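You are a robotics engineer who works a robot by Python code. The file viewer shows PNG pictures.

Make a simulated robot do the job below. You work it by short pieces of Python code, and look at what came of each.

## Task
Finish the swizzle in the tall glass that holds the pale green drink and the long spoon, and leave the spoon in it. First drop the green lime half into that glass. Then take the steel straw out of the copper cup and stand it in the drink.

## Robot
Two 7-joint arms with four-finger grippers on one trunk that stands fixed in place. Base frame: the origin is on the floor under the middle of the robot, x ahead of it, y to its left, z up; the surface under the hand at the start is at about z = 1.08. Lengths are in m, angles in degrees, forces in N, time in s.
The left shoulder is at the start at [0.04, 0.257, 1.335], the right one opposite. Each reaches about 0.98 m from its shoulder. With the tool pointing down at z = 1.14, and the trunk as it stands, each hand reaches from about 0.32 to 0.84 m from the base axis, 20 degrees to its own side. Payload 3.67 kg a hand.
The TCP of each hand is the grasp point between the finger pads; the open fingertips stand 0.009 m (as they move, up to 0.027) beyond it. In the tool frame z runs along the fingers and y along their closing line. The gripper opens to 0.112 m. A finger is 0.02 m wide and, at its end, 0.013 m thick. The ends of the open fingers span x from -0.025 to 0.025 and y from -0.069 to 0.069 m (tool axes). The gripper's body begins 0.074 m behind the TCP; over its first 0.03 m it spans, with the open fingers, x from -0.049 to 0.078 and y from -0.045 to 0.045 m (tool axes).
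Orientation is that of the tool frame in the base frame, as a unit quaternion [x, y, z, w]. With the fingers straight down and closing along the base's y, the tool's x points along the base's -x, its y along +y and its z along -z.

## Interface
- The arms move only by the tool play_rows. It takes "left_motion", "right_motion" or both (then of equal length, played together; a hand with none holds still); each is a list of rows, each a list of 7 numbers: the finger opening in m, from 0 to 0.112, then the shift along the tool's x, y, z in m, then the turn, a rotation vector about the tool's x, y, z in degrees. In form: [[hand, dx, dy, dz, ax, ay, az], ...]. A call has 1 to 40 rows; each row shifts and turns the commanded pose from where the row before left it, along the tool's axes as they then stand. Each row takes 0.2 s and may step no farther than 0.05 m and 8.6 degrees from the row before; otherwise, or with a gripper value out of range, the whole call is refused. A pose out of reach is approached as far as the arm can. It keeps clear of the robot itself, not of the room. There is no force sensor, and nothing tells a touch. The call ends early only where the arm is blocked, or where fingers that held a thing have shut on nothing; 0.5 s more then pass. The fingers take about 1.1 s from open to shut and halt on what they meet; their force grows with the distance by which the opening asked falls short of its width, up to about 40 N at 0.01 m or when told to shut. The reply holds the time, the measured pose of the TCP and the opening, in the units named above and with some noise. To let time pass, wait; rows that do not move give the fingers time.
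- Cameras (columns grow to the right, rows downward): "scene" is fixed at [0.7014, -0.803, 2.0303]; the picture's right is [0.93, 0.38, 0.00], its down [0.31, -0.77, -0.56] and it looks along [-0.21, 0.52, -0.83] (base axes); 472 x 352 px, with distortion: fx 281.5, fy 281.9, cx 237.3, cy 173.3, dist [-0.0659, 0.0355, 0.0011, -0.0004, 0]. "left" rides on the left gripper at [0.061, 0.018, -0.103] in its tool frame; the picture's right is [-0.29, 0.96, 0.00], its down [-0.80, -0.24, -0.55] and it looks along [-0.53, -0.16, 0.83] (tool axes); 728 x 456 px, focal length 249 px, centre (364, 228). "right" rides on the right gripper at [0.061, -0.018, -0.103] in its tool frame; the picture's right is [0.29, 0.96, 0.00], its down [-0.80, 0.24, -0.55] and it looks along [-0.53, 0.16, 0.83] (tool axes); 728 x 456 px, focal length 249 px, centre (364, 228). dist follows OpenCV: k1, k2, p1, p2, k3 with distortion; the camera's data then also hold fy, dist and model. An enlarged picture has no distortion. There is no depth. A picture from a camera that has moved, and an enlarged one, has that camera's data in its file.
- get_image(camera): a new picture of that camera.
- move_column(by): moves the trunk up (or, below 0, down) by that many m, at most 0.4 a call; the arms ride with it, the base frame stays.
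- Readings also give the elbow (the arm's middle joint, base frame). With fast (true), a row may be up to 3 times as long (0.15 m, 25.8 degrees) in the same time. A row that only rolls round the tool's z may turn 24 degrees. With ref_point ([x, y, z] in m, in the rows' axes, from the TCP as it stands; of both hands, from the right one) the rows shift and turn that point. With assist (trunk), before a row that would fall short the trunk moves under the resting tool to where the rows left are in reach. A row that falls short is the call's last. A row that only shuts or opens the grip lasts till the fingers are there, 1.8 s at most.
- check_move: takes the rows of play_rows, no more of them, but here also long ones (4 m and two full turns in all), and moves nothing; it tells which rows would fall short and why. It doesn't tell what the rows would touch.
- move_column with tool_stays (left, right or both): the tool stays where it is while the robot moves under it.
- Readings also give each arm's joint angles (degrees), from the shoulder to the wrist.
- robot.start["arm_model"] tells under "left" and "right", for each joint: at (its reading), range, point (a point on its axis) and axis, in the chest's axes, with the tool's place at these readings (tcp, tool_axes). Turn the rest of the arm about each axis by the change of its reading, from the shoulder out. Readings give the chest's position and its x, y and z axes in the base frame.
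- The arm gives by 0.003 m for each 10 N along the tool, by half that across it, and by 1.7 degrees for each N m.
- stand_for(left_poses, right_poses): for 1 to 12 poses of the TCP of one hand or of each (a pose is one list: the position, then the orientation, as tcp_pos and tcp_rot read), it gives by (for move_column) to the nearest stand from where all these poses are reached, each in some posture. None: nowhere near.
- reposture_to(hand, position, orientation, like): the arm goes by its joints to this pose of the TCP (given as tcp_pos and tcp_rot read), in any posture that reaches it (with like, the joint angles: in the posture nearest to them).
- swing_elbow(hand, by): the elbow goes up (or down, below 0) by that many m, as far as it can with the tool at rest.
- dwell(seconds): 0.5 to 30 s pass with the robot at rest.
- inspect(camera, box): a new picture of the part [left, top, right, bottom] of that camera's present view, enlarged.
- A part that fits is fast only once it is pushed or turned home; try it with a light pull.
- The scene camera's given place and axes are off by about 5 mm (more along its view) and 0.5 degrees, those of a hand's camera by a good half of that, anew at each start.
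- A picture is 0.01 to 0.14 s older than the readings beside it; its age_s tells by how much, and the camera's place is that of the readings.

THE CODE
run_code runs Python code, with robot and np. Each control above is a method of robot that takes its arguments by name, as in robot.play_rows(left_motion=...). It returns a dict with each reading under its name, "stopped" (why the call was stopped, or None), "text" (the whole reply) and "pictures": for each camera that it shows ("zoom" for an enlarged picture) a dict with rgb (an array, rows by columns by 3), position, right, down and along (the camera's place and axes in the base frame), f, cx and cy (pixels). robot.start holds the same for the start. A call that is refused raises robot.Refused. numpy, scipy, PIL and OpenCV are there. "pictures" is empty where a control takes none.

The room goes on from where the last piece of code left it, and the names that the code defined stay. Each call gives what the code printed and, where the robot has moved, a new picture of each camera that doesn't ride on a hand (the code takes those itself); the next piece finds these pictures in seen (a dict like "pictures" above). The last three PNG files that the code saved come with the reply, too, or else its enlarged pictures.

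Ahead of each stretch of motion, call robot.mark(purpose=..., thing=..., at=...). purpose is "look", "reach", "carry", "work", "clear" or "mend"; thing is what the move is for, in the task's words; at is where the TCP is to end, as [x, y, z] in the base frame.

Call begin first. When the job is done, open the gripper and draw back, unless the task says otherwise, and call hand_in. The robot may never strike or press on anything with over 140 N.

Request:
begin()

```text
The code runs in /workdir/runs/start0.
clock: 0.0
left_tcp_pos: [0.3513, -0.0241, 1.5111]
left_tcp_rot: [0.0, 1.0, 0.0, -0.001]
left_grip_width: 0.1119
left_joint angles: [126.0, 17.0, -70.5, 90.8, -51.3, 115.1, -91.1]
left_elbow: [0.3137, 0.3283, 1.5446]
right_tcp_pos: [0.5771, -0.2575, 1.3475]
right_tcp_rot: [0.001, 1.0, 0.0, 0.0]
right_grip_width: 0.1121
right_joint angles: [101.4, 46.7, -72.8, 89.3, -81.9, 115.3, -134.3]
right_elbow: [0.2984, -0.4905, 1.3959]
trunk travel left (down, up): [-0.455, 0.059]
chest position: [0.0066, -0.0024, 1.3346]
chest axes: [[1.0, 0.0, -0.0045], [0.0, 1.0, 0.0012], [0.0045, -0.0012, 1.0]]
at 0 s; pictures: scene
```

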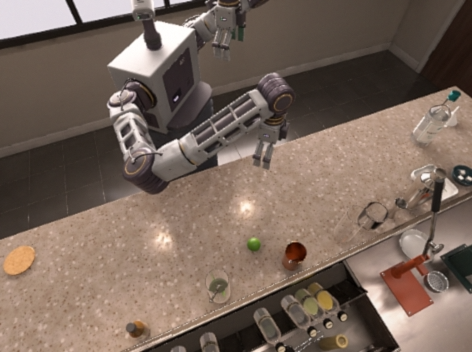

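```python
from PIL import Image
import cv2
def save(p,name,scale=1):
    im=Image.fromarray(np.asarray(p['rgb']).astype(np.uint8))
    if scale!=1: im=im.resize((int(im.width*scale),int(im.height*scale)),Image.LANCZOS)
    im.save(name)
def info(p): return {k:(np.round(v,4).tolist() if k!='rgb' and not isinstance(v,(str,dict)) else (v.shape if k=='rgb' else v)) for k,v in p.items()}
print(robot.start.keys())
print(info(robot.start['pictures']['scene']))
print(robot.start['arm_model'])
z=robot.inspect(camera='scene',box=[190,215,330,320])
print(z['text']); z1=z['pictures']['zoom']; print(info(z1)); save(z1,'a.png')
r=robot.get_image(camera='right'); pr0=r['pictures']['right']; print(info(pr0)); save(pr0,'b.png',1.5)
r=robot.get_image(camera='left'); pl0=r['pictures']['left']; print(info(pl0)); save(pl0,'c.png',1.5)
```

```text
dict_keys(['stopped', 'text', 'clock', 'left_tcp_pos', 'left_tcp_rot', 'left_grip_width', 'left_joint angles', 'left_elbow', 'right_tcp_pos', 'right_tcp_rot', 'right_grip_width', 'right_joint angles', 'right_elbow', 'trunk travel left (down, up)', 'chest position', 'chest axes', 'pictures', 'arm_model'])
{'position': [0.7014, -0.803, 2.0303], 'right': [0.9268, 0.3756, 0.0], 'down': [0.3111, -0.7677, -0.5602], 'along': [-0.2104, 0.5192, -0.8283], 'f': 281.5, 'cx': 237.3, 'cy': 173.3, 'fy': 281.9, 'dist': [-0.0659, 0.0355, 0.0011, -0.0004, 0.0], 'model': 'radial', 'age_s': 0.051, 'rgb': (352, 472, 3)}
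{'left': {'at': [126.05, 17.02, -70.45, 90.76, -51.31, 115.08, -91.13], 'range': [[-66.0, 170.0], [-23.0, 147.0], [-147.0, 147.0], [2.0, 144.0], [-164.0, 164.0], [-115.0, 115.0], [-172.0, 172.0]], 'point': [[0.034, 0.1827, 0.0009], [0.034, 0.2581, 0.0008], [0.1152, 0.2891, 0.0604], [0.3056, 0.3322, 0.2137], [0.3323, 0.2256, 0.2867], [0.3361, -0.0201, 0.4026], [0.3366, -0.0202, 0.3476]], 'axis': [[0.0, -1.0, 0.0012], [-0.5921, 0.001, 0.8059], [-0.7706, -0.2934, -0.5658], [0.6369, -0.3208, -0.7011], [-0.014, 0.9044, -0.4265], [0.9998, 0.0192, 0.0079], [-0.0079, 0.0028, 1.0]], 'slides': [False, False, False, False, False, False, False], 'tcp': [0.3379, -0.0207, 0.1811], 'tool_axes': [[-1.0, 0.0006, -0.0079], [0.0006, 1.0, -0.0028], [0.0079, -0.0028, -1.0]]}, 'right': {'at': [101.45, 46.68, -72.79, 89.3, -81.85, 115.28, -134.31], 'range': [[-66.0, 170.0], [-23.0, 147.0], [-147.0, 147.0], [2.0, 144.0], [-164.0, 164.0], [-115.0, 115.0], [-172.0, 172.0]], 'point': [[0.034, -0.1795, 0.0013], [0.034, -0.2549, 0.0014], [0.1048, -0.3316, 0.0162], [0.2902, -0.4894, 0.0645], [0.392, -0.4304, 0.1241], [0.5628, -0.2546, 0.2414], [0.5633, -0.2547, 0.1864]], 'axis': [[0.0, -1.0, 0.0012], [0.2029, -0.0012, -0.9792], [0.6718, -0.7273, 0.1401], [-0.4046, -0.202, 0.8919], [0.6286, 0.647, 0.4317], [-0.7149, 0.6992, -0.0071], [0.0086, -0.0013, -1.0]], 'slides': [False, False, False, False, False, False, False], 'tcp': [0.5647, -0.2549, 0.0199], 'tool_axes': [[-1.0, 0.001, -0.0086], [0.001, 1.0, -0.0013], [0.0086, -0.0013, -1.0]]}}
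3.26 times; it has an f, cx and cy of its own
{'position': [0.7014, -0.803, 2.0303], 'right': [0.9268, 0.3756, 0.0], 'down': [0.3111, -0.7677, -0.5602], 'along': [-0.2104, 0.5192, -0.8283], 'f': 917.8, 'cx': 160.0, 'cy': -136.1, 'age_s': 0.051, 'rgb': (351, 472, 3)}
{'position': [0.517, -0.2765, 1.4517], 'right': [-0.2882, 0.9576, 0.0013], 'down': [0.7981, 0.2394, 0.553], 'along': [0.5293, 0.1604, -0.8331], 'f': 248.8, 'cx': 364.0, 'cy': 228.0, 'age_s': 0.024, 'rgb': (456, 728, 3)}
{'position': [0.2908, -0.0064, 1.613], 'right': [0.289, 0.9573, -0.0013], 'down': [0.7981, -0.2401, 0.5526], 'along': [0.5287, -0.1607, -0.8334], 'f': 248.8, 'cx': 364.0, 'cy': 228.0, 'age_s': 0.032, 'rgb': (456, 728, 3)}
at 0 s; pictures: a.png, b.png, c.png
```

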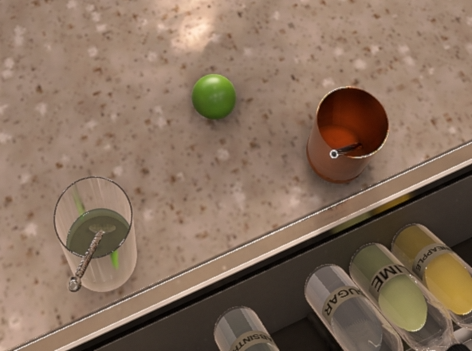

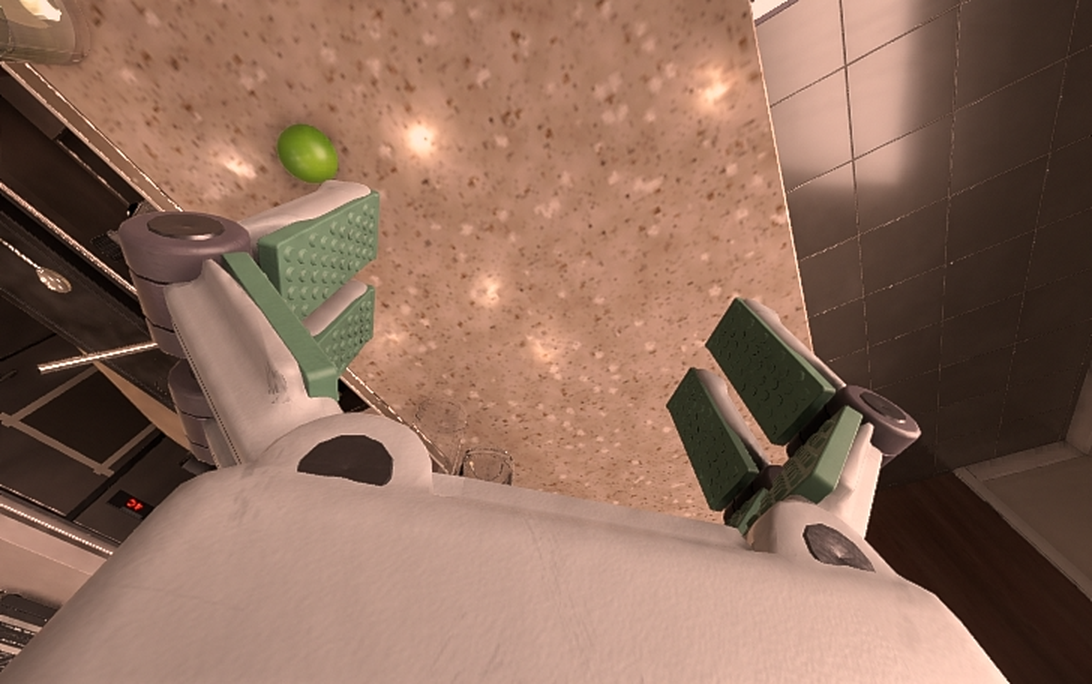

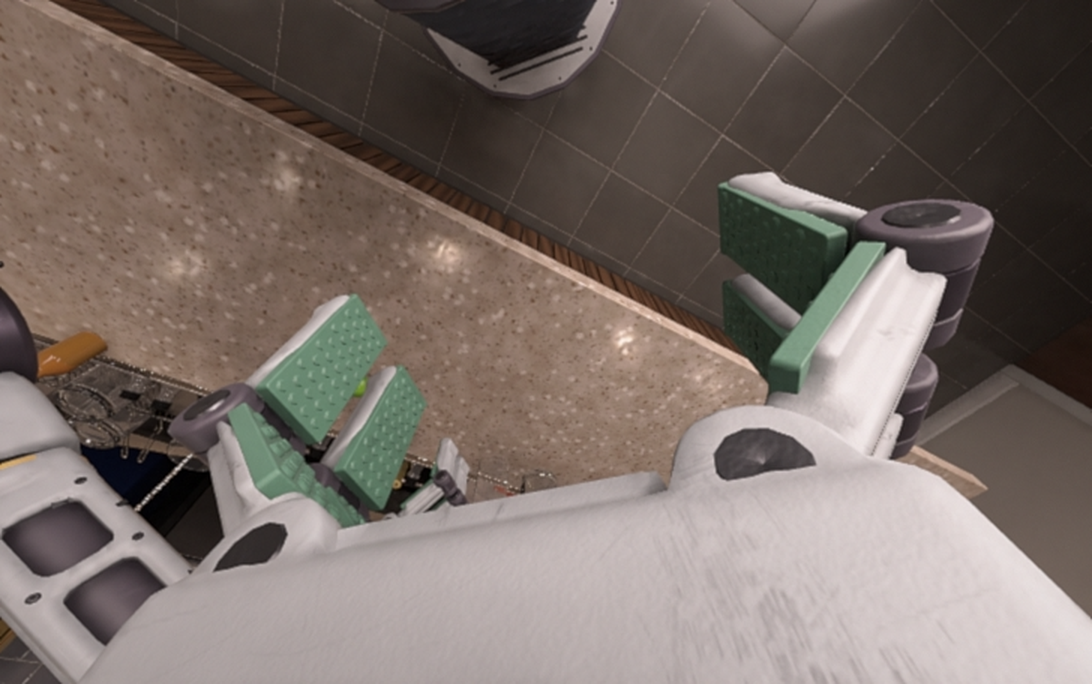

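```python
def zoom(cam,box,name=None,scale=2):
    z=robot.inspect(camera=cam,box=box)['pictures']['zoom']
    if name: save(z,name,scale)
    return z
zg=zoom('scene',[180,255,259,314],'a.png'); print(info(zg))
zc=zoom('scene',[240,225,319,284],'b.png'); print(info(zc))
save(robot.get_image(camera='scene')['pictures']['scene'],'c.png',3)
```

```text
{'position': [0.7014, -0.803, 2.0303], 'right': [0.9268, 0.3756, 0.0], 'down': [0.3111, -0.7677, -0.5602], 'along': [-0.2104, 0.5192, -0.8283], 'f': 1627.3, 'cx': 340.2, 'cy': -473.7, 'age_s': 0.051, 'rgb': (351, 472, 3)}
{'position': [0.7014, -0.803, 2.0303], 'right': [0.9268, 0.3756, 0.0], 'down': [0.3111, -0.7677, -0.5602], 'along': [-0.2104, 0.5192, -0.8283], 'f': 1638.6, 'cx': -13.0, 'cy': -301.1, 'age_s': 0.051, 'rgb': (351, 472, 3)}
at 0 s; pictures: a.png, b.png, c.png
```

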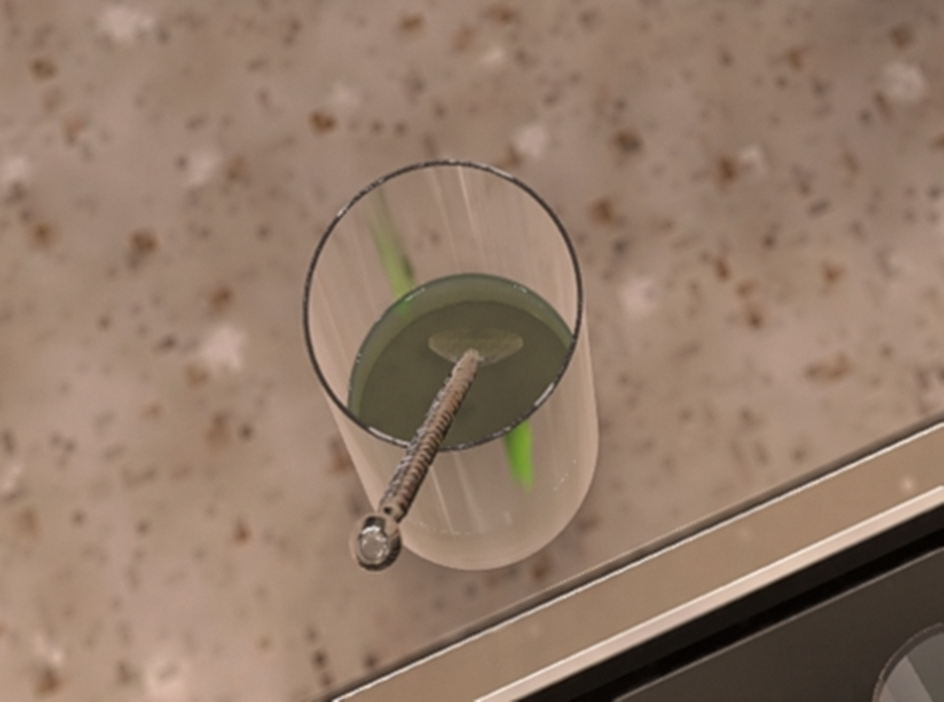

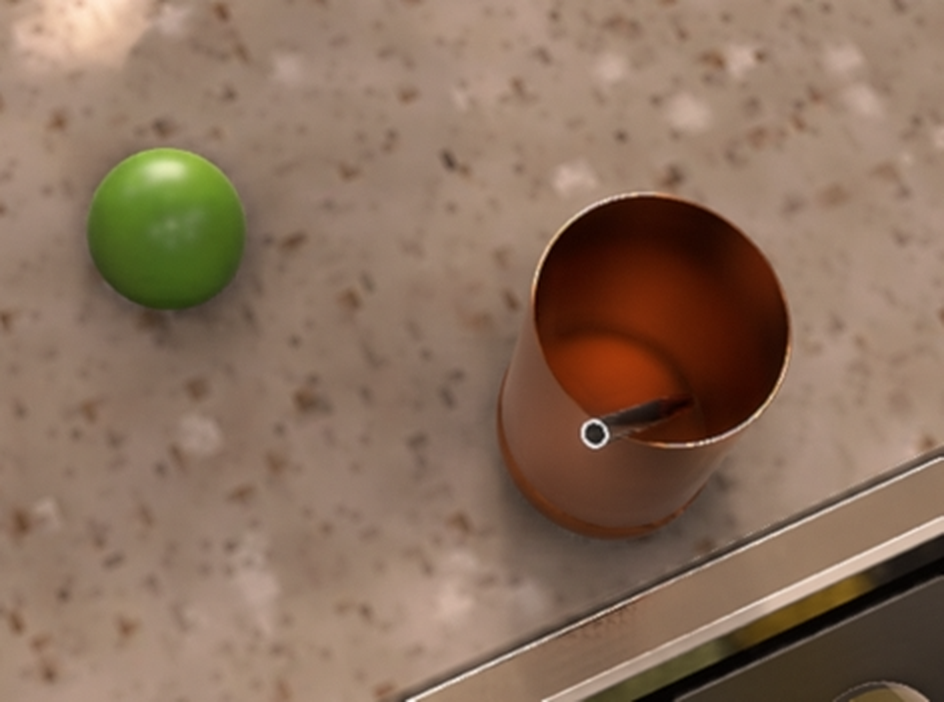

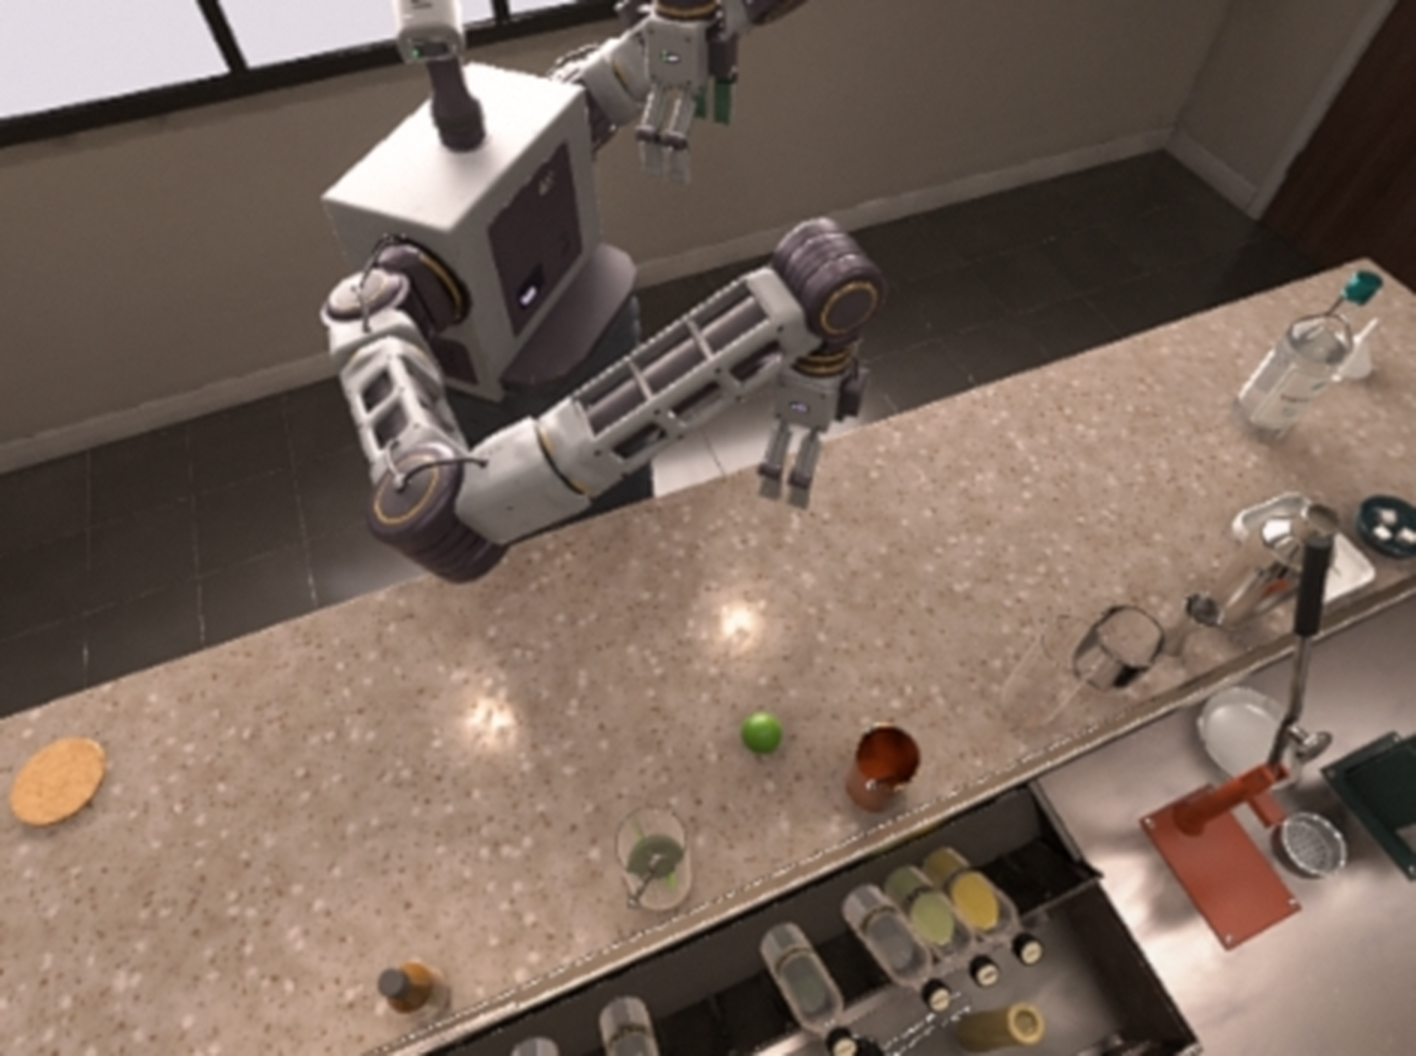

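```python
def ray(p,u,v):
    d=np.array(p['along'])+np.array(p['right'])*(u-p['cx'])/p['f']+np.array(p['down'])*(v-p['cy'])/p['f']
    return np.array(p['position']),d/np.linalg.norm(d)
def onz(p,u,v,z):
    o,d=ray(p,u,v); return o+d*(z-o[2])/d[2]
def proj(p,X):
    X=np.atleast_2d(X)-np.array(p['position'])
    a=X@np.array(p['along'])
    return np.stack([p['cx']+p['f']*(X@np.array(p['right']))/a,p['cy']+p['f']*(X@np.array(p['down']))/a],-1)
def tri(*rays):
    A=np.zeros((3,3));b=np.zeros(3)
    for o,d in rays:
        M=np.eye(3)-np.outer(d,d);A+=M;b+=M@o
    X=np.linalg.solve(A,b)
    return X,[float(np.linalg.norm(np.cross(X-o,d))) for o,d in rays]
np.set_printoptions(precision=4,suppress=True)
print(tri(ray(zc,83,114),ray(pr0,205,102)))
for z in (1.08,1.10):
    print(z,'lime',onz(zc,83,114,z),'cup',onz(zc,302,218,z),'glass',onz(zg,238,224,z))
zr1=zoom('right',[0,0,240,150],'a.png',1.5);print(info(zr1))
zr2=zoom('right',[0,130,260,293],'b.png',1.5);print(info(zr2))
zl1=zoom('left',[0,190,320,390],'c.png',1.5);print(info(zl1))
```

```text
(array([ 0.6228, -0.4654,  1.082 ]), [0.0033382878891924507, 0.0033382878891924954])
1.08 lime [ 0.6257 -0.4634  1.08  ] cup [ 0.7641 -0.474   1.08  ] glass [ 0.5811 -0.655   1.08  ]
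1.1 lime [ 0.6273 -0.4705  1.1   ] cup [ 0.7627 -0.4809  1.1   ] glass [ 0.5837 -0.6581  1.1   ]
{'position': [0.517, -0.2765, 1.4517], 'right': [-0.2882, 0.9576, 0.0013], 'down': [0.7981, 0.2394, 0.553], 'along': [0.5293, 0.1604, -0.8331], 'f': 754.8, 'cx': 1104.1, 'cy': 691.6, 'age_s': 0.024, 'rgb': (456, 728, 3)}
{'position': [0.517, -0.2765, 1.4517], 'right': [-0.2882, 0.9576, 0.0013], 'down': [0.7981, 0.2394, 0.553], 'along': [0.5293, 0.1604, -0.8331], 'f': 696.1, 'cx': 1018.3, 'cy': 274.2, 'age_s': 0.024, 'rgb': (456, 728, 3)}
{'position': [0.2908, -0.0064, 1.613], 'right': [0.289, 0.9573, -0.0013], 'down': [0.7981, -0.2401, 0.5526], 'along': [0.5287, -0.1607, -0.8334], 'f': 566.1, 'cx': 828.1, 'cy': 87.0, 'age_s': 0.032, 'rgb': (456, 728, 3)}
at 0 s; pictures: a.png, b.png, c.png
```

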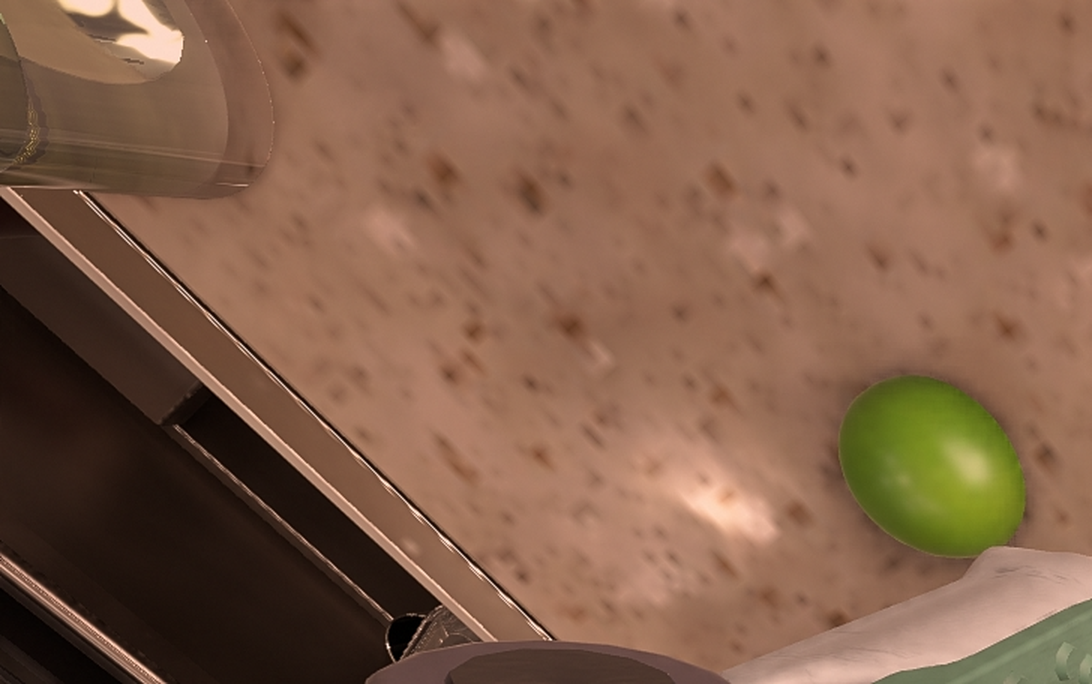

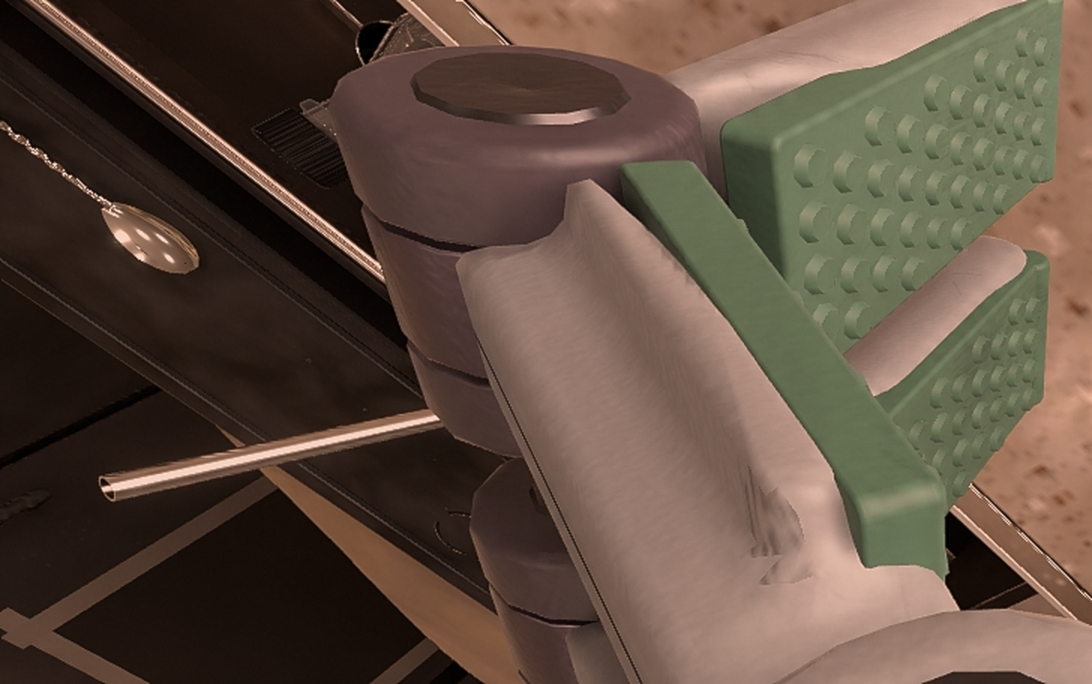

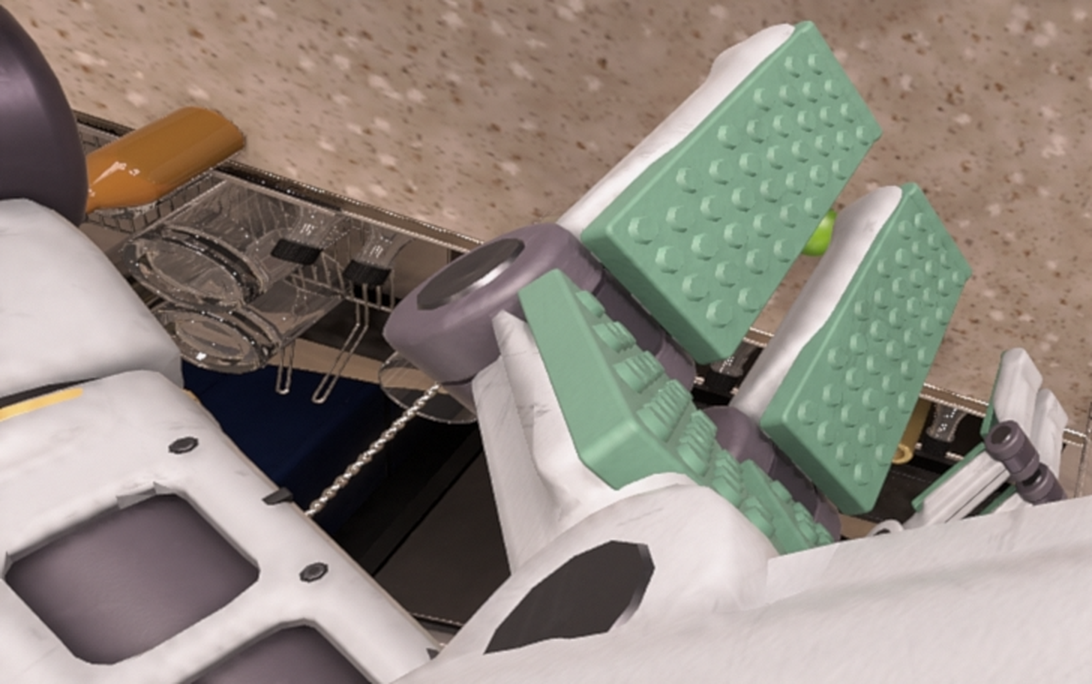

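```python
top,e=tri(ray(zr2,106/1.5,487/1.5),ray(zc,595/2,433/2));print('straw top',top,e)
def plane(p,a,b):
    o,d1=ray(p,*a);_,d2=ray(p,*b);n=np.cross(d1,d2);return o,n/np.linalg.norm(n)
def hit(r,pl):
    o,d=r;return o+d*((pl[0]-o)@pl[1])/(d@pl[1])
pl=plane(zr2,(106/1.5,487/1.5),(440/1.5,420/1.5))
bot=hit(ray(zc,692/2,402/2),pl);print('bot',bot,np.linalg.norm(top-bot), onz(zc,346,201,1.08))
def circ(P):
    A=np.c_[2*P[:,:2],np.ones(len(P))];s=np.linalg.lstsq(A,(P[:,:2]**2).sum(1),rcond=None)[0]
    r=np.sqrt(s[2]+s[0]**2+s[1]**2);return s[:2],r,np.std(np.linalg.norm(P[:,:2]-s[:2],axis=1))
grim=[(445,161),(510,178),(560,228),(580,295),(565,370),(520,420),(450,448),(380,435),(330,390),(306,315),(325,235),(380,182)]
gbase=[(598,445),(580,510),(540,552),(475,570),(420,555)]
crim=[(640,194),(720,215),(775,275),(790,340),(760,412),(690,445),(640,440),(560,385),(534,300),(560,232)]
cbase=[(498,420),(515,480),(560,522),(615,538),(670,522),(700,490)]
for z in (1.07,1.08):
    print('gbase',z,circ(np.array([onz(zg,u/2,v/2,z) for u,v in gbase])))
    print('gbase r',z,circ(np.array([onz(zr1,u/1.5,v/1.5,z) for u,v in [(232,5),(255,50),(271,100),(273,140),(262,175),(240,193)]])))
    print('cbase',z,circ(np.array([onz(zc,u/2,v/2,z) for u,v in cbase])))
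for z in (1.18,1.2,1.22,1.24,1.26):
    print('grim',z,circ(np.array([onz(zg,u/2,v/2,z) for u,v in grim])),'crim',circ(np.array([onz(zc,u/2,v/2,z) for u,v in crim])))
pls=plane(zl1,(310/1.5,514/1.5),(437/1.5,388/1.5))
print('spoon',hit(ray(zg,375/2,543/2),pls),hit(ray(zg,425/2,445/2),pls),hit(ray(zg,472/2,355/2),pls))
for z in (1.18,1.2,1.22,1.24,1.26):
    print(z,circ(np.array([onz(zl1,u/1.5,v/1.5,z) for u,v in [(393,352),(380,370),(388,393),(410,411),(440,421),(472,421)]])))
lime=[(163,148),(215,165),(245,228),(225,283),(168,309),(110,285),(87,230),(107,175)]
print(circ(np.array([onz(zc,u/2,v/2,1.08) for u,v in lime])))
```

```text
straw top [ 0.7482 -0.5396  1.2657] [0.001824221483516149, 0.0018242214835164357]
bot [ 0.7853 -0.4535  1.0762] 0.21142607975743588 [ 0.785  -0.4549  1.08  ]
gbase 1.07 (array([ 0.5807, -0.6517]), np.float64(0.03231674880904981), np.float64(0.00011534153577011627))
gbase r 1.07 (array([ 0.5782, -0.6687]), np.float64(0.035346728624086284), np.float64(7.693737140011682e-05))
cbase 1.07 (array([ 0.7643, -0.4685]), np.float64(0.03104756936598058), np.float64(9.667148371940794e-05))
gbase 1.08 (array([ 0.582 , -0.6533]), np.float64(0.03198022117387828), np.float64(0.00011414043678252863))
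gbase r 1.08 (array([ 0.5766, -0.6585]), np.float64(0.034420694339999225), np.float64(7.49217211145385e-05))
cbase 1.08 (array([ 0.7637, -0.472 ]), np.float64(0.03072425821982325), np.float64(9.566480368482683e-05))
grim 1.18 (array([ 0.5722, -0.6424]), np.float64(0.034343066053178245), np.float64(0.0002250155560544839)) crim (array([ 0.7629, -0.4728]), np.float64(0.03356879315872514), np.float64(8.907382913767274e-05))
grim 1.2 (array([ 0.5752, -0.6461]), np.float64(0.0335352790120615), np.float64(0.0002197229403646235)) crim (array([ 0.7615, -0.4806]), np.float64(0.032779217875690776), np.float64(8.697871378691592e-05))
grim 1.22 (array([ 0.5783, -0.6499]), np.float64(0.03272749197094754), np.float64(0.00021443032467477734)) crim (array([ 0.76  , -0.4884]), np.float64(0.031989642592647534), np.float64(8.488359843615025e-05))
grim 1.24 (array([ 0.5813, -0.6537]), np.float64(0.03191970492981921), np.float64(0.00020913770898488965)) crim (array([ 0.7586, -0.4961]), np.float64(0.031200067309592943), np.float64(8.278848308536457e-05))
grim 1.26 (array([ 0.5844, -0.6575]), np.float64(0.031111917888703017), np.float64(0.0002038450932950476)) crim (array([ 0.7571, -0.5039]), np.float64(0.030410492026547574), np.float64(8.069336773462958e-05))
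spoon [ 0.5974 -0.7141  1.302 ] [ 0.5824 -0.6751  1.1832] [ 0.5625 -0.6233  1.0241]
1.18 (array([ 0.6152, -0.7519]), np.float64(0.04048853475179441), np.float64(0.0018829627118198112))
1.2 (array([ 0.6002, -0.7174]), np.float64(0.038618394578487786), np.float64(0.0017959898382947418))
1.22 (array([ 0.5853, -0.683 ]), np.float64(0.036748254405218686), np.float64(0.0017090169647694536))
1.24 (array([ 0.5703, -0.6486]), np.float64(0.034878114231914364), np.float64(0.0016220440912443727))
1.26 (array([ 0.5553, -0.6141]), np.float64(0.03300797405863106), np.float64(0.0015350712177191412))
(array([ 0.6257, -0.4632]), np.float64(0.024246046052931153), np.float64(0.0005165514801663359))
at 0 s; pictures: none, as the robot has not moved
```

```python
from scipy.spatial.transform import Rotation as Rot, Slerp
liq=[(350,400),(362,350),(395,305),(430,282),(475,274),(520,286),(555,315),(572,340)]
for z in (1.12,1.14,1.15,1.16,1.18): print('liq',z,circ(np.array([onz(zg,u/2,v/2,z) for u,v in liq])))
print('spoon at rim',onz(zg,428/2,437/2,1.238),'bowl',onz(zg,475/2,347/2,1.11),[onz(zg,375/2,543/2,z) for z in (1.34,1.37,1.4)])
R0=Rot.from_quat([0,1,0,0])
def Rtool(az,tilt=0,roll=0):
    # az: heading of tool -x when pointing down; tilt: fingers swing from down toward that heading
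    return Rot.from_euler('z',az,degrees=True)*Rot.from_euler('y',-tilt,degrees=True)*R0*Rot.from_euler('z',roll,degrees=True)
state={'r':robot.start}
def cur():
    r=state['r'];return np.array(r['right_tcp_pos']),Rot.from_quat(r['right_tcp_rot'])
def rows_from(poses,p,R):
    rows=[]
    for g,q,S in poses:
        rows.append([float(g)]+R.inv().apply(q-p).tolist()+np.degrees((R.inv()*S).as_rotvec()).tolist())
        p,R=q,S
    return rows
def bez(C,s):
    C=[np.array(c,float) for c in C]
    while len(C)>1: C=[a*(1-s)+b*s for a,b in zip(C[:-1],C[1:])]
    return C[0]
def ease(t): return t*t*(3-2*t)
def plan(ctrl,R1,g0,g1,start=None,vmax=0.04,wmax=7.5,nmin=3,rspan=(0,1)):
    p,R=start or cur()
    sl=Slerp([0,1],Rot.concatenate([R,R1]))
    for n in range(nmin,80):
        poses=[]
        for i in range(1,n+1):
            s=ease(i/n); sr=np.clip((s-rspan[0])/(rspan[1]-rspan[0]),0,1)
            poses.append((g0+(g1-g0)*s,bez([p]+list(ctrl),s),sl(sr)))
        rows=rows_from(poses,p,R);A=np.array(rows)
        if np.linalg.norm(A[:,1:4],axis=1).max()<=vmax and np.linalg.norm(A[:,4:],axis=1).max()<=wmax: break
    return rows
def play(rows,**k):
    r=robot.play_rows(right_motion=rows,**k);state['r']=r
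    print(r['text']);return r
print(Rtool(-68,25).as_matrix())
p,R=cur()
poses=[(0.075,np.array([0.624,-0.464,1.18]),Rtool(-70)),(0.075,np.array([0.624,-0.464,1.11]),Rtool(-70)),(0.04,np.array([0.62,-0.48,1.27]),Rtool(-70,10)),(0.04,np.array([0.575,-0.64,1.27]),Rtool(-70,25))]
print(robot.check_move(right_motion=rows_from(poses,p,R))['text'])
```

```text
liq 1.12 (array([ 0.5787, -0.6502]), np.float64(0.030711165246560472), np.float64(0.00015218888046082866))
liq 1.14 (array([ 0.5814, -0.6536]), np.float64(0.03003641702627646), np.float64(0.00014884517222265445))
liq 1.15 (array([ 0.5828, -0.6552]), np.float64(0.02969904291611972), np.float64(0.0001471733181035515))
liq 1.16 (array([ 0.5841, -0.6569]), np.float64(0.02936166880598643), np.float64(0.00014550146398446232))
liq 1.18 (array([ 0.5868, -0.6603]), np.float64(0.028686920585707383), np.float64(0.00014215775574625875))
spoon at rim [ 0.59   -0.6815  1.238 ] bowl [ 0.5743 -0.6365  1.11  ] [array([ 0.6028, -0.7188,  1.34  ]), array([ 0.6071, -0.7224,  1.37  ]), array([ 0.6114, -0.7261,  1.4   ])]
[[-0.3395  0.9272  0.1583]
 [ 0.8403  0.3746 -0.3918]
 [-0.4226 -0.     -0.9063]]
every row is in reach
at 0 s; pictures: scene
```

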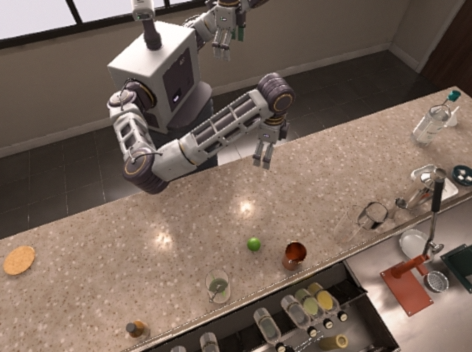

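```python
robot.mark(purpose='reach',thing='green lime half',at=[0.624,-0.464,1.11])
rows=plan([[0.615,-0.44,1.31],[0.624,-0.464,1.175]],Rtool(-70),0.112,0.072)
print(len(rows));r=play(rows)
pr1=robot.get_image(camera='right')['pictures']['right'];save(pr1,'a.png',1.5);print(info(pr1))
```

```text
14
clock: 4.1
left_tcp_pos: [0.3511, -0.0242, 1.5109]
left_tcp_rot: [0.0, 1.0, 0.0, -0.001]
left_grip_width: 0.1119
left_joint angles: [126.0, 17.2, -70.5, 90.9, -51.3, 115.1, -91.1]
left_elbow: [0.3151, 0.3305, 1.5498]
right_tcp_pos: [0.622, -0.4639, 1.1771]
right_tcp_rot: [0.571, 0.821, -0.002, 0.0]
right_grip_width: 0.0717
right_joint angles: [100.6, 62.5, -95.5, 80.7, -86.1, 94.7, -92.2]
right_elbow: [0.2285, -0.5535, 1.3661]
right joints allow a turn about the tool's z of: [260.0, -80.0]
trunk travel left (down, up): [-0.455, 0.059]
chest position: [0.006, -0.0033, 1.3342]
chest axes: [[1.0, 0.0, -0.0043], [0.0, 1.0, 0.0019], [0.0043, -0.0019, 1.0]]
{'position': [0.5845, -0.4122, 1.28], 'right': [0.7985, 0.6021, -0.0037], 'down': [0.5027, -0.663, 0.5547], 'along': [0.3316, -0.4448, -0.832], 'f': 248.8, 'cx': 364.0, 'cy': 228.0, 'age_s': 0.026, 'rgb': (456, 728, 3)}
at 4 s; pictures: scene, a.png
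```

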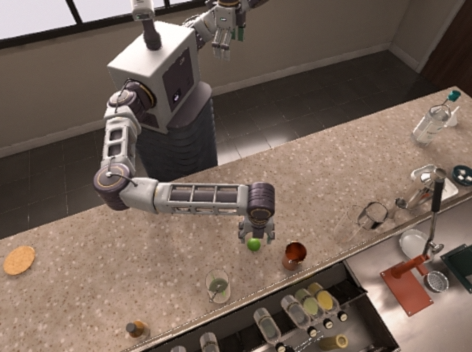

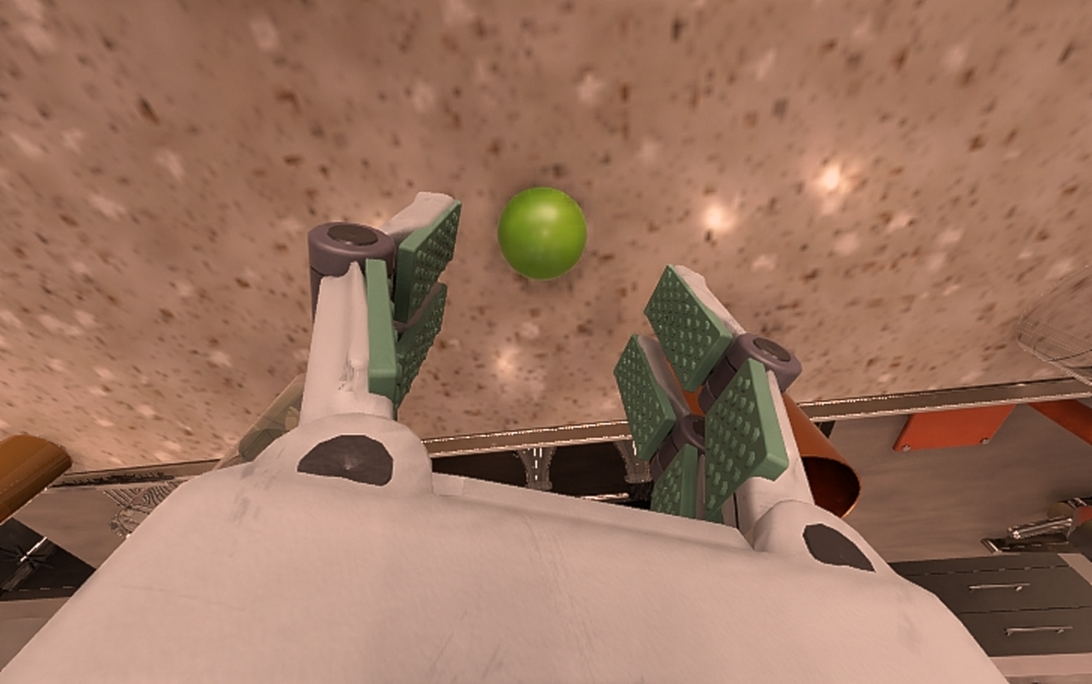

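```python
from scipy.optimize import least_squares
T0=(np.array(robot.start['right_tcp_pos']),Rot.from_quat(robot.start['right_tcp_rot']))
T1=cur()
zr3=zoom('right',[240,80,500,243],'a.png',1.5)
zr3b=zoom('right',[100,0,600,313])
def gray(p):
    g=cv2.cvtColor(np.asarray(p['rgb']).astype(np.uint8),cv2.COLOR_RGB2GRAY).astype(np.float32);return g
res=0.001;X0,Y0=0.35,-0.75;NX,NY=520,620
def ortho(p,z=1.08):
    xs,ys=np.meshgrid(X0+res*np.arange(NX),Y0+res*np.arange(NY))
    uv=proj(p,np.c_[xs.ravel(),ys.ravel(),np.full(xs.size,z)]).astype(np.float32)
    o=cv2.remap(gray(p),uv[:,0].reshape(NY,NX),uv[:,1].reshape(NY,NX),cv2.INTER_LINEAR,borderValue=np.nan)
    m=np.isnan(o);o[m]=0
    return cv2.GaussianBlur(o,(0,0),1.2)-cv2.GaussianBlur(o,(0,0),6),m
def matches(pa,pb,h=16,s=16,th=0.8):
    A,ma=ortho(pa);B,mb=ortho(pb);out=[]
    for y in range(h+s,NY-h-s,16):
        for x in range(h+s,NX-h-s,16):
            if ma[y-h-8:y+h+9,x-h-8:x+h+9].any() or mb[y-h-8:y+h+9,x-h-8:x+h+9].any(): continue
            if np.hypot(X0+x*res-0.624,Y0+y*res+0.464)<0.055: continue
            t=A[y-h:y+h+1,x-h:x+h+1]
            if np.abs(t).max()>45: continue
            c=cv2.matchTemplate(B[y-h-s:y+h+s+1,x-h-s:x+h+s+1],t,cv2.TM_CCOEFF_NORMED)
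            j,i=np.unravel_index(c.argmax(),c.shape)
            if c[j,i]<th or min(i,j)==0 or max(i,j)==2*s: continue
            di=(c[j,i-1]-c[j,i+1])/(2*(c[j,i-1]+c[j,i+1]-2*c[j,i]));dj=(c[j-1,i]-c[j+1,i])/(2*(c[j-1,i]+c[j+1,i]-2*c[j,i]))
            Pa=[X0+x*res,Y0+y*res,1.08];Pb=[X0+(x+i+di-s)*res,Y0+(y+j+dj-s)*res,1.08]
            out.append((proj(pa,Pa)[0],proj(pb,Pb)[0],np.array(Pb)-Pa))
    return out
for p_,T in ((pr0,T0),(zr1,T0),(zr2,T0),(pr1,T1),(zr3,T1),(zr3b,T1)): p_['kind']='hand'
for p_ in (z1,zg,zc): p_['kind']='scene'
pairs=[]
for a,b in ((pr0,pr1),(zr1,pr1),(z1,pr1),(z1,pr0),(z1,zr1)):
    m=matches(a,b);print(len(m),np.median([k[2] for k in m],0) if m else None);
    if m: pairs.append((a,b,np.array([k[0] for k in m]),np.array([k[1] for k in m])))
def corr(p,x):
    k=x[:6] if p['kind']=='hand' else x[6:12]
    M=np.array([p['right'],p['down'],p['along']]).T
    M2=M@Rot.from_rotvec(k[3:]).as_matrix()
    q=dict(p);q['position']=np.array(p['position'])+M@k[:3];q['right'],q['down'],q['along']=M2.T
    return q
def onzv(p,uv,z):
    uv=np.atleast_2d(np.array(uv,float))
    d=np.array(p['along'])+np.outer((uv[:,0]-p['cx'])/p['f'],p['right'])+np.outer((uv[:,1]-p['cy'])/p['f'],p['down'])
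    o=np.array(p['position']);return o+d*((z-o[2])/d[:,2])[:,None]
sig=np.array([.002]*3+[.004]*3+[.004,.004,.007]+[.007]*3)
def f(x):
    r=[x[:12]/sig,[(x[12]-1.08)/0.005]]
    for a,b,ua,ub in pairs:
        d=(onzv(corr(a,x),ua,x[12])-onzv(corr(b,x),ub,x[12]))[:,:2].ravel()/0.001
        r.append(np.sign(d)*np.sqrt(np.log1p(d*d)))
    return np.concatenate(r)
s=least_squares(f,np.r_[np.zeros(12),1.08],x_scale=0.003);cal=s.x;print(cal,np.sqrt(np.diag(np.linalg.inv(s.jac.T@s.jac))),np.median(np.abs(s.fun)))
```

```text
57 [0.0002 0.0022 0.    ]
11 [-0.0012  0.0004  0.    ]
101 [-0.0052 -0.0009  0.    ]
84 [-0.0046 -0.0024  0.    ]
40 [-0.0041 -0.0023  0.    ]
[ 0.0012  0.0004  0.0008 -0.0007 -0.0015  0.0001 -0.0011 -0.001  -0.0009
  0.0011 -0.0038 -0.0019  1.0817] [0.0005 0.0011 0.0015 0.0009 0.002  0.0027 0.0025 0.0028 0.0027 0.0027
 0.0025 0.003  0.0019] 0.1267685924603737
at 4 s; pictures: a.png
```

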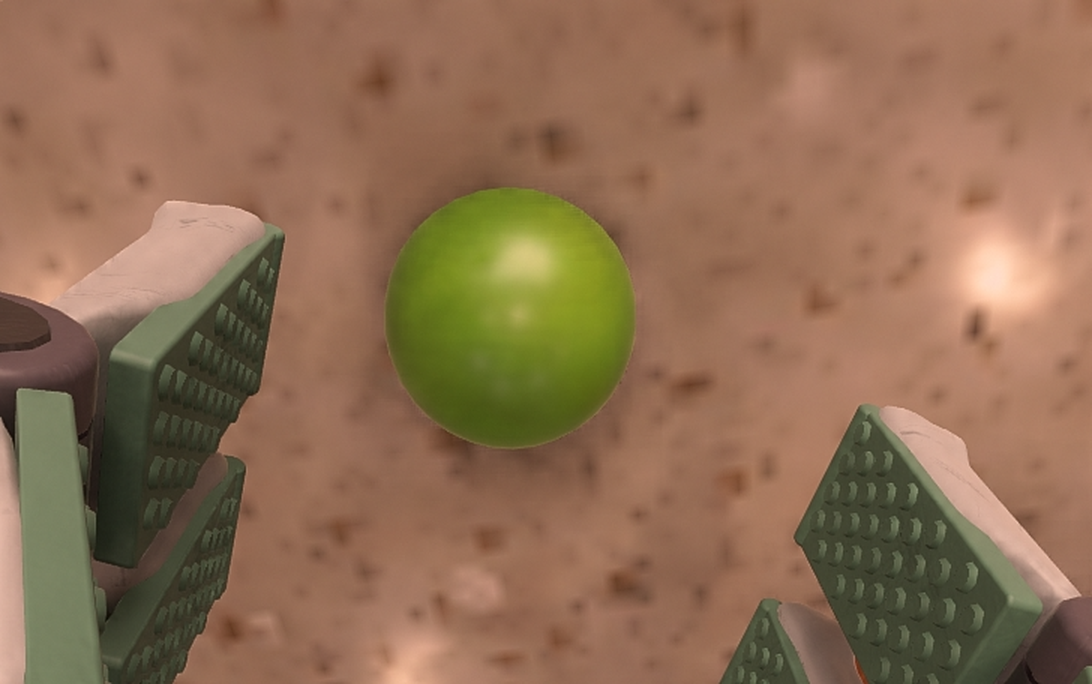

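```python
C=lambda p:corr(p,cal)
ZC=cal[12]
def limecont(p):
    im=np.asarray(p['rgb']).astype(int)
    m=((im[...,1]-im[...,0]>-8)&(im[...,1]-im[...,2]>30)).astype(np.uint8)
    cs,_=cv2.findContours(m,cv2.RETR_EXTERNAL,cv2.CHAIN_APPROX_NONE);c=max(cs,key=cv2.contourArea)
    return c[:,0].astype(float)+0.5
ang=np.linspace(0,2*np.pi,24,endpoint=False);D=np.c_[np.cos(ang),np.sin(ang)]
obs=[(C(p),(limecont(p)@D.T).max(0)+0.3) for p in (zr3,zr1,zc)]
th,ph=np.meshgrid(np.linspace(0,2*np.pi,90),np.linspace(0,np.pi/2,30))
U=np.c_[(np.cos(th)*np.cos(ph)).ravel(),(np.sin(th)*np.cos(ph)).ravel(),np.sin(ph).ravel()]
def fl(x):
    P=x[:3]+U*[x[3],x[3],x[4]]
    return np.concatenate([(proj(p,P)@D.T).max(0)-o for p,o in obs])
s=least_squares(fl,[0.622,-0.464,1.082,0.024,0.026],x_scale=0.001);print(s.x,np.std(s.fun));limefit=s.x
def totool(p,T,u,v,axis,val):
    o,d=ray(p,u,v);o=T[1].inv().apply(o-T[0]);d=T[1].inv().apply(d)
    return o+d*(val-o[axis])/d[axis]
for pp in (zr3,C(zr3)):
    print([totool(pp,T1,u/1.5,v/1.5,1,y) for u,v,y in [(284,232,-.0365),(260,388,-.0365),(245,462,-.0365),(863,405,.0365),(795,538,.0365),(762,600,.0365),(1025,608,.0365),(152,365,-.0365)]])
    print([totool(pp,T1,u/1.5,v/1.5,0,y) for u,v,y in [(284,232,.025),(260,388,.005),(245,462,-.005),(863,405,.025),(795,538,.005),(762,600,-.005)]])
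print('gbase',circ(onzv(C(zg),np.array(gbase)/2,ZC)),circ(onzv(C(zr1),np.array([(232,5),(255,50),(271,100),(273,140),(262,175),(240,193)])/1.5,ZC)))
for z in (1.22,1.23,1.24,1.25):print(z,circ(onzv(C(zg),np.array(grim)/2,z)))
print('straw top',tri(ray(C(zr2),106/1.5,487/1.5),ray(C(zc),595/2,433/2)),onz(C(zc),346,201,1.085))
print('cbase',circ(onzv(C(zc),np.array(cbase)/2,ZC)),circ(onzv(C(zc),np.array(crim)/2,1.18)))
```

```text
[ 0.6214 -0.4641  1.0806  0.0236  0.0266] 0.5619225439040463
[array([ 0.0228, -0.0365,  0.0309]), array([ 0.0011, -0.0365,  0.0328]), array([-0.0092, -0.0365,  0.0304]), array([0.0267, 0.0365, 0.0178]), array([0.0072, 0.0365, 0.018 ]), array([-0.0032,  0.0365,  0.0184]), array([ 0.0279,  0.0365, -0.0297]), array([ 0.0265, -0.0365, -0.0257])]
[array([ 0.025 , -0.0354,  0.0234]), array([ 0.005 , -0.0353,  0.0239]), array([-0.005 , -0.0354,  0.0224]), array([0.025 , 0.0391, 0.0236]), array([0.005 , 0.0387, 0.023 ]), array([-0.005 ,  0.038 ,  0.0218])]
[array([ 0.0199, -0.0365,  0.0395]), array([-0.0031, -0.0365,  0.0414]), array([-0.014 , -0.0365,  0.0387]), array([0.0268, 0.0365, 0.0156]), array([0.0078, 0.0365, 0.0158]), array([-0.0024,  0.0365,  0.0163]), array([ 0.0281,  0.0365, -0.0309]), array([ 0.0238, -0.0365, -0.0203])]
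[array([ 0.025, -0.034,  0.022]), array([ 0.005 , -0.0339,  0.0231]), array([-0.005 , -0.0341,  0.0218]), array([0.025 , 0.0393, 0.022 ]), array([0.005 , 0.0393, 0.0221]), array([-0.005 ,  0.0387,  0.0211])]
gbase (array([ 0.5781, -0.6538]), np.float64(0.03196959684900976), np.float64(0.00011474615720236407)) (array([ 0.5767, -0.6558]), np.float64(0.03427844360944044), np.float64(7.330377928064506e-05))
1.22 (array([ 0.5745, -0.6501]), np.float64(0.03280057560409045), np.float64(0.00021810199092036028))
1.23 (array([ 0.576 , -0.6519]), np.float64(0.032396439725226676), np.float64(0.0002154147563776789))
1.24 (array([ 0.5776, -0.6538]), np.float64(0.03199230384635642), np.float64(0.0002127275218349991))
1.25 (array([ 0.5791, -0.6557]), np.float64(0.031588167967492614), np.float64(0.00021004028729233688))
straw top (array([ 0.7458, -0.5381,  1.2664]), [4.2198442803966134e-05, 4.2198442804058616e-05]) [ 0.7801 -0.456   1.085 ]
cbase (array([ 0.7591, -0.4719]), np.float64(0.030702277847000373), np.float64(9.429739376477019e-05)) (array([ 0.7587, -0.4721]), np.float64(0.033616510511622594), np.float64(9.445815531160568e-05))
at 4 s; pictures: none, as the robot has not moved
```

```python
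fing=[(284,232,.025,-1),(260,388,.005,-1),(245,462,-.005,-1),(863,405,.025,1),(795,538,.005,1),(762,600,-.005,1)]
def f2(x):
    q=corr(zr3,x)
    P=np.array([totool(q,T1,u/1.5,v/1.5,0,xx) for u,v,xx,sg in fing]);sg=np.array([k[3] for k in fing])
    return np.r_[f(x[:13]),(P[:,1]-sg*x[13])/0.0007,(P[:,2]-0.0228)/0.002]
s=least_squares(f2,np.r_[cal,0.0365],x_scale=0.003);cal=s.x[:13];print(s.x)
obs=[(C(p),(limecont(p)@D.T).max(0)+0.3) for p in (zr3,zr1,zc)]
s=least_squares(fl,[0.622,-0.464,1.082,0.024,0.026],x_scale=0.001);print(s.x,np.std(s.fun));limefit=s.x
tgt=[limefit[0],limefit[1],1.111]
robot.mark(purpose='reach',thing='green lime half',at=[float(k) for k in tgt])
r=play(plan([tgt],Rtool(-70),0.072,0.072,vmax=0.018))
pr2=robot.get_image(camera='right')['pictures']['right'];save(pr2,'a.png',1.5);pr2['kind']='hand';T2=cur()
```

```text
[-0.0004 -0.0006  0.0028 -0.0003 -0.0039  0.0067 -0.0051 -0.0003  0.004
  0.0001  0.0005  0.004   1.0803  0.0359]
[ 0.6201 -0.465   1.0792  0.0235  0.0265] 0.5621571942456237
clock: 5.6
left_tcp_pos: [0.3512, -0.0243, 1.5109]
left_tcp_rot: [0.0, 1.0, 0.0, -0.001]
left_grip_width: 0.1119
left_joint angles: [126.0, 17.2, -70.4, 90.9, -51.3, 115.1, -91.1]
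left_elbow: [0.3151, 0.3305, 1.5498]
right_tcp_pos: [0.6221, -0.4635, 1.1109]
right_tcp_rot: [0.575, 0.818, 0.002, 0.0]
right_grip_width: 0.0717
right_joint angles: [94.9, 63.4, -96.5, 81.9, -87.6, 87.8, -91.5]
right_elbow: [0.2277, -0.5546, 1.3504]
right joints allow a turn about the tool's z of: [260.0, -80.0]
trunk travel left (down, up): [-0.455, 0.059]
chest position: [0.0062, -0.0034, 1.3342]
chest axes: [[1.0, 0.0, -0.0044], [0.0, 1.0, 0.002], [0.0044, -0.002, 1.0]]
at 6 s; pictures: scene, a.png
```

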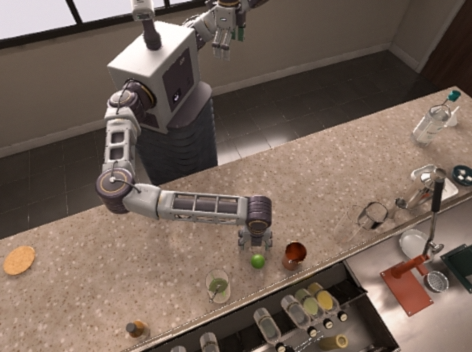

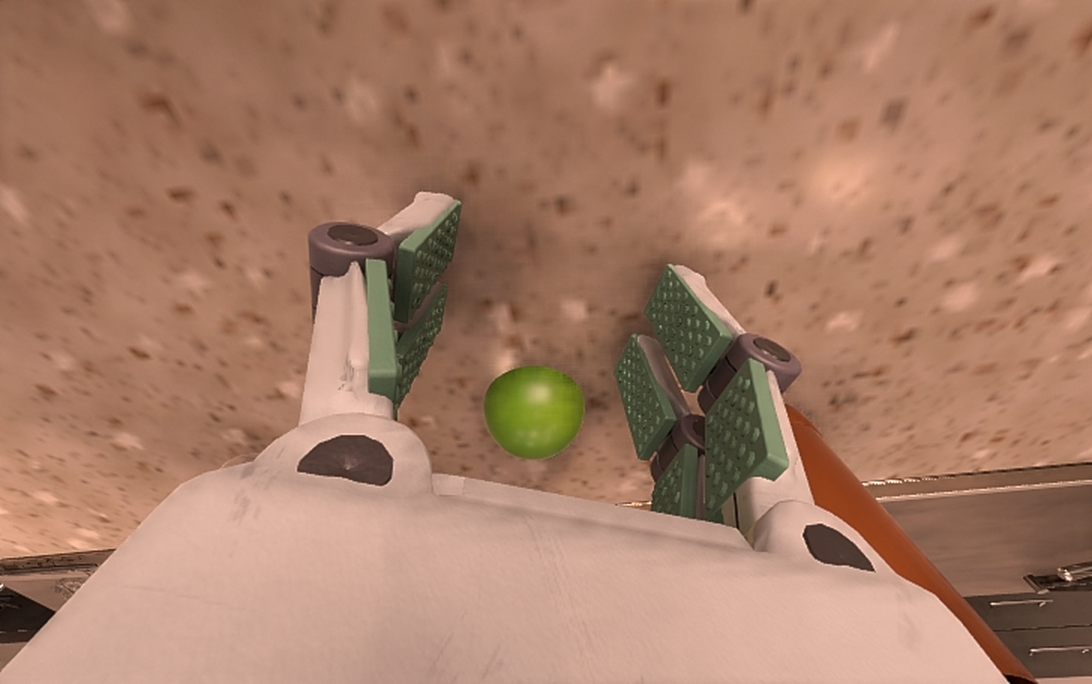

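```python
zs=zoom('scene',[190,215,330,320],'a.png',2);zs['kind']='scene'
zc2=zoom('scene',[235,230,314,289],'b.png',2);zc2['kind']='scene'
zr4=zoom('right',[250,190,480,334],'c.png',1.5);zr4['kind']='hand'
obs=[(C(p),(limecont(p)@D.T).max(0)+0.3) for p in (zr4,zc2)]
s=least_squares(fl,[0.65,-0.52,1.082,0.024,0.026],x_scale=0.001);print(s.x,np.std(s.fun));limefit2=s.x
pr2b=robot.get_image(camera='right')['pictures']['right']
print(limecont(pr2).mean(0),limecont(pr2b).mean(0))
print(T2[1].inv().apply(limefit2[:3]-T2[0]))
```

```text
[ 0.6524 -0.5165  1.08    0.0234  0.0245] 1.0994834233238662
[356.2182 273.8867] [356.2182 273.8923]
[-0.0602  0.0104  0.0308]
at 6 s; pictures: a.png, b.png, c.png
```

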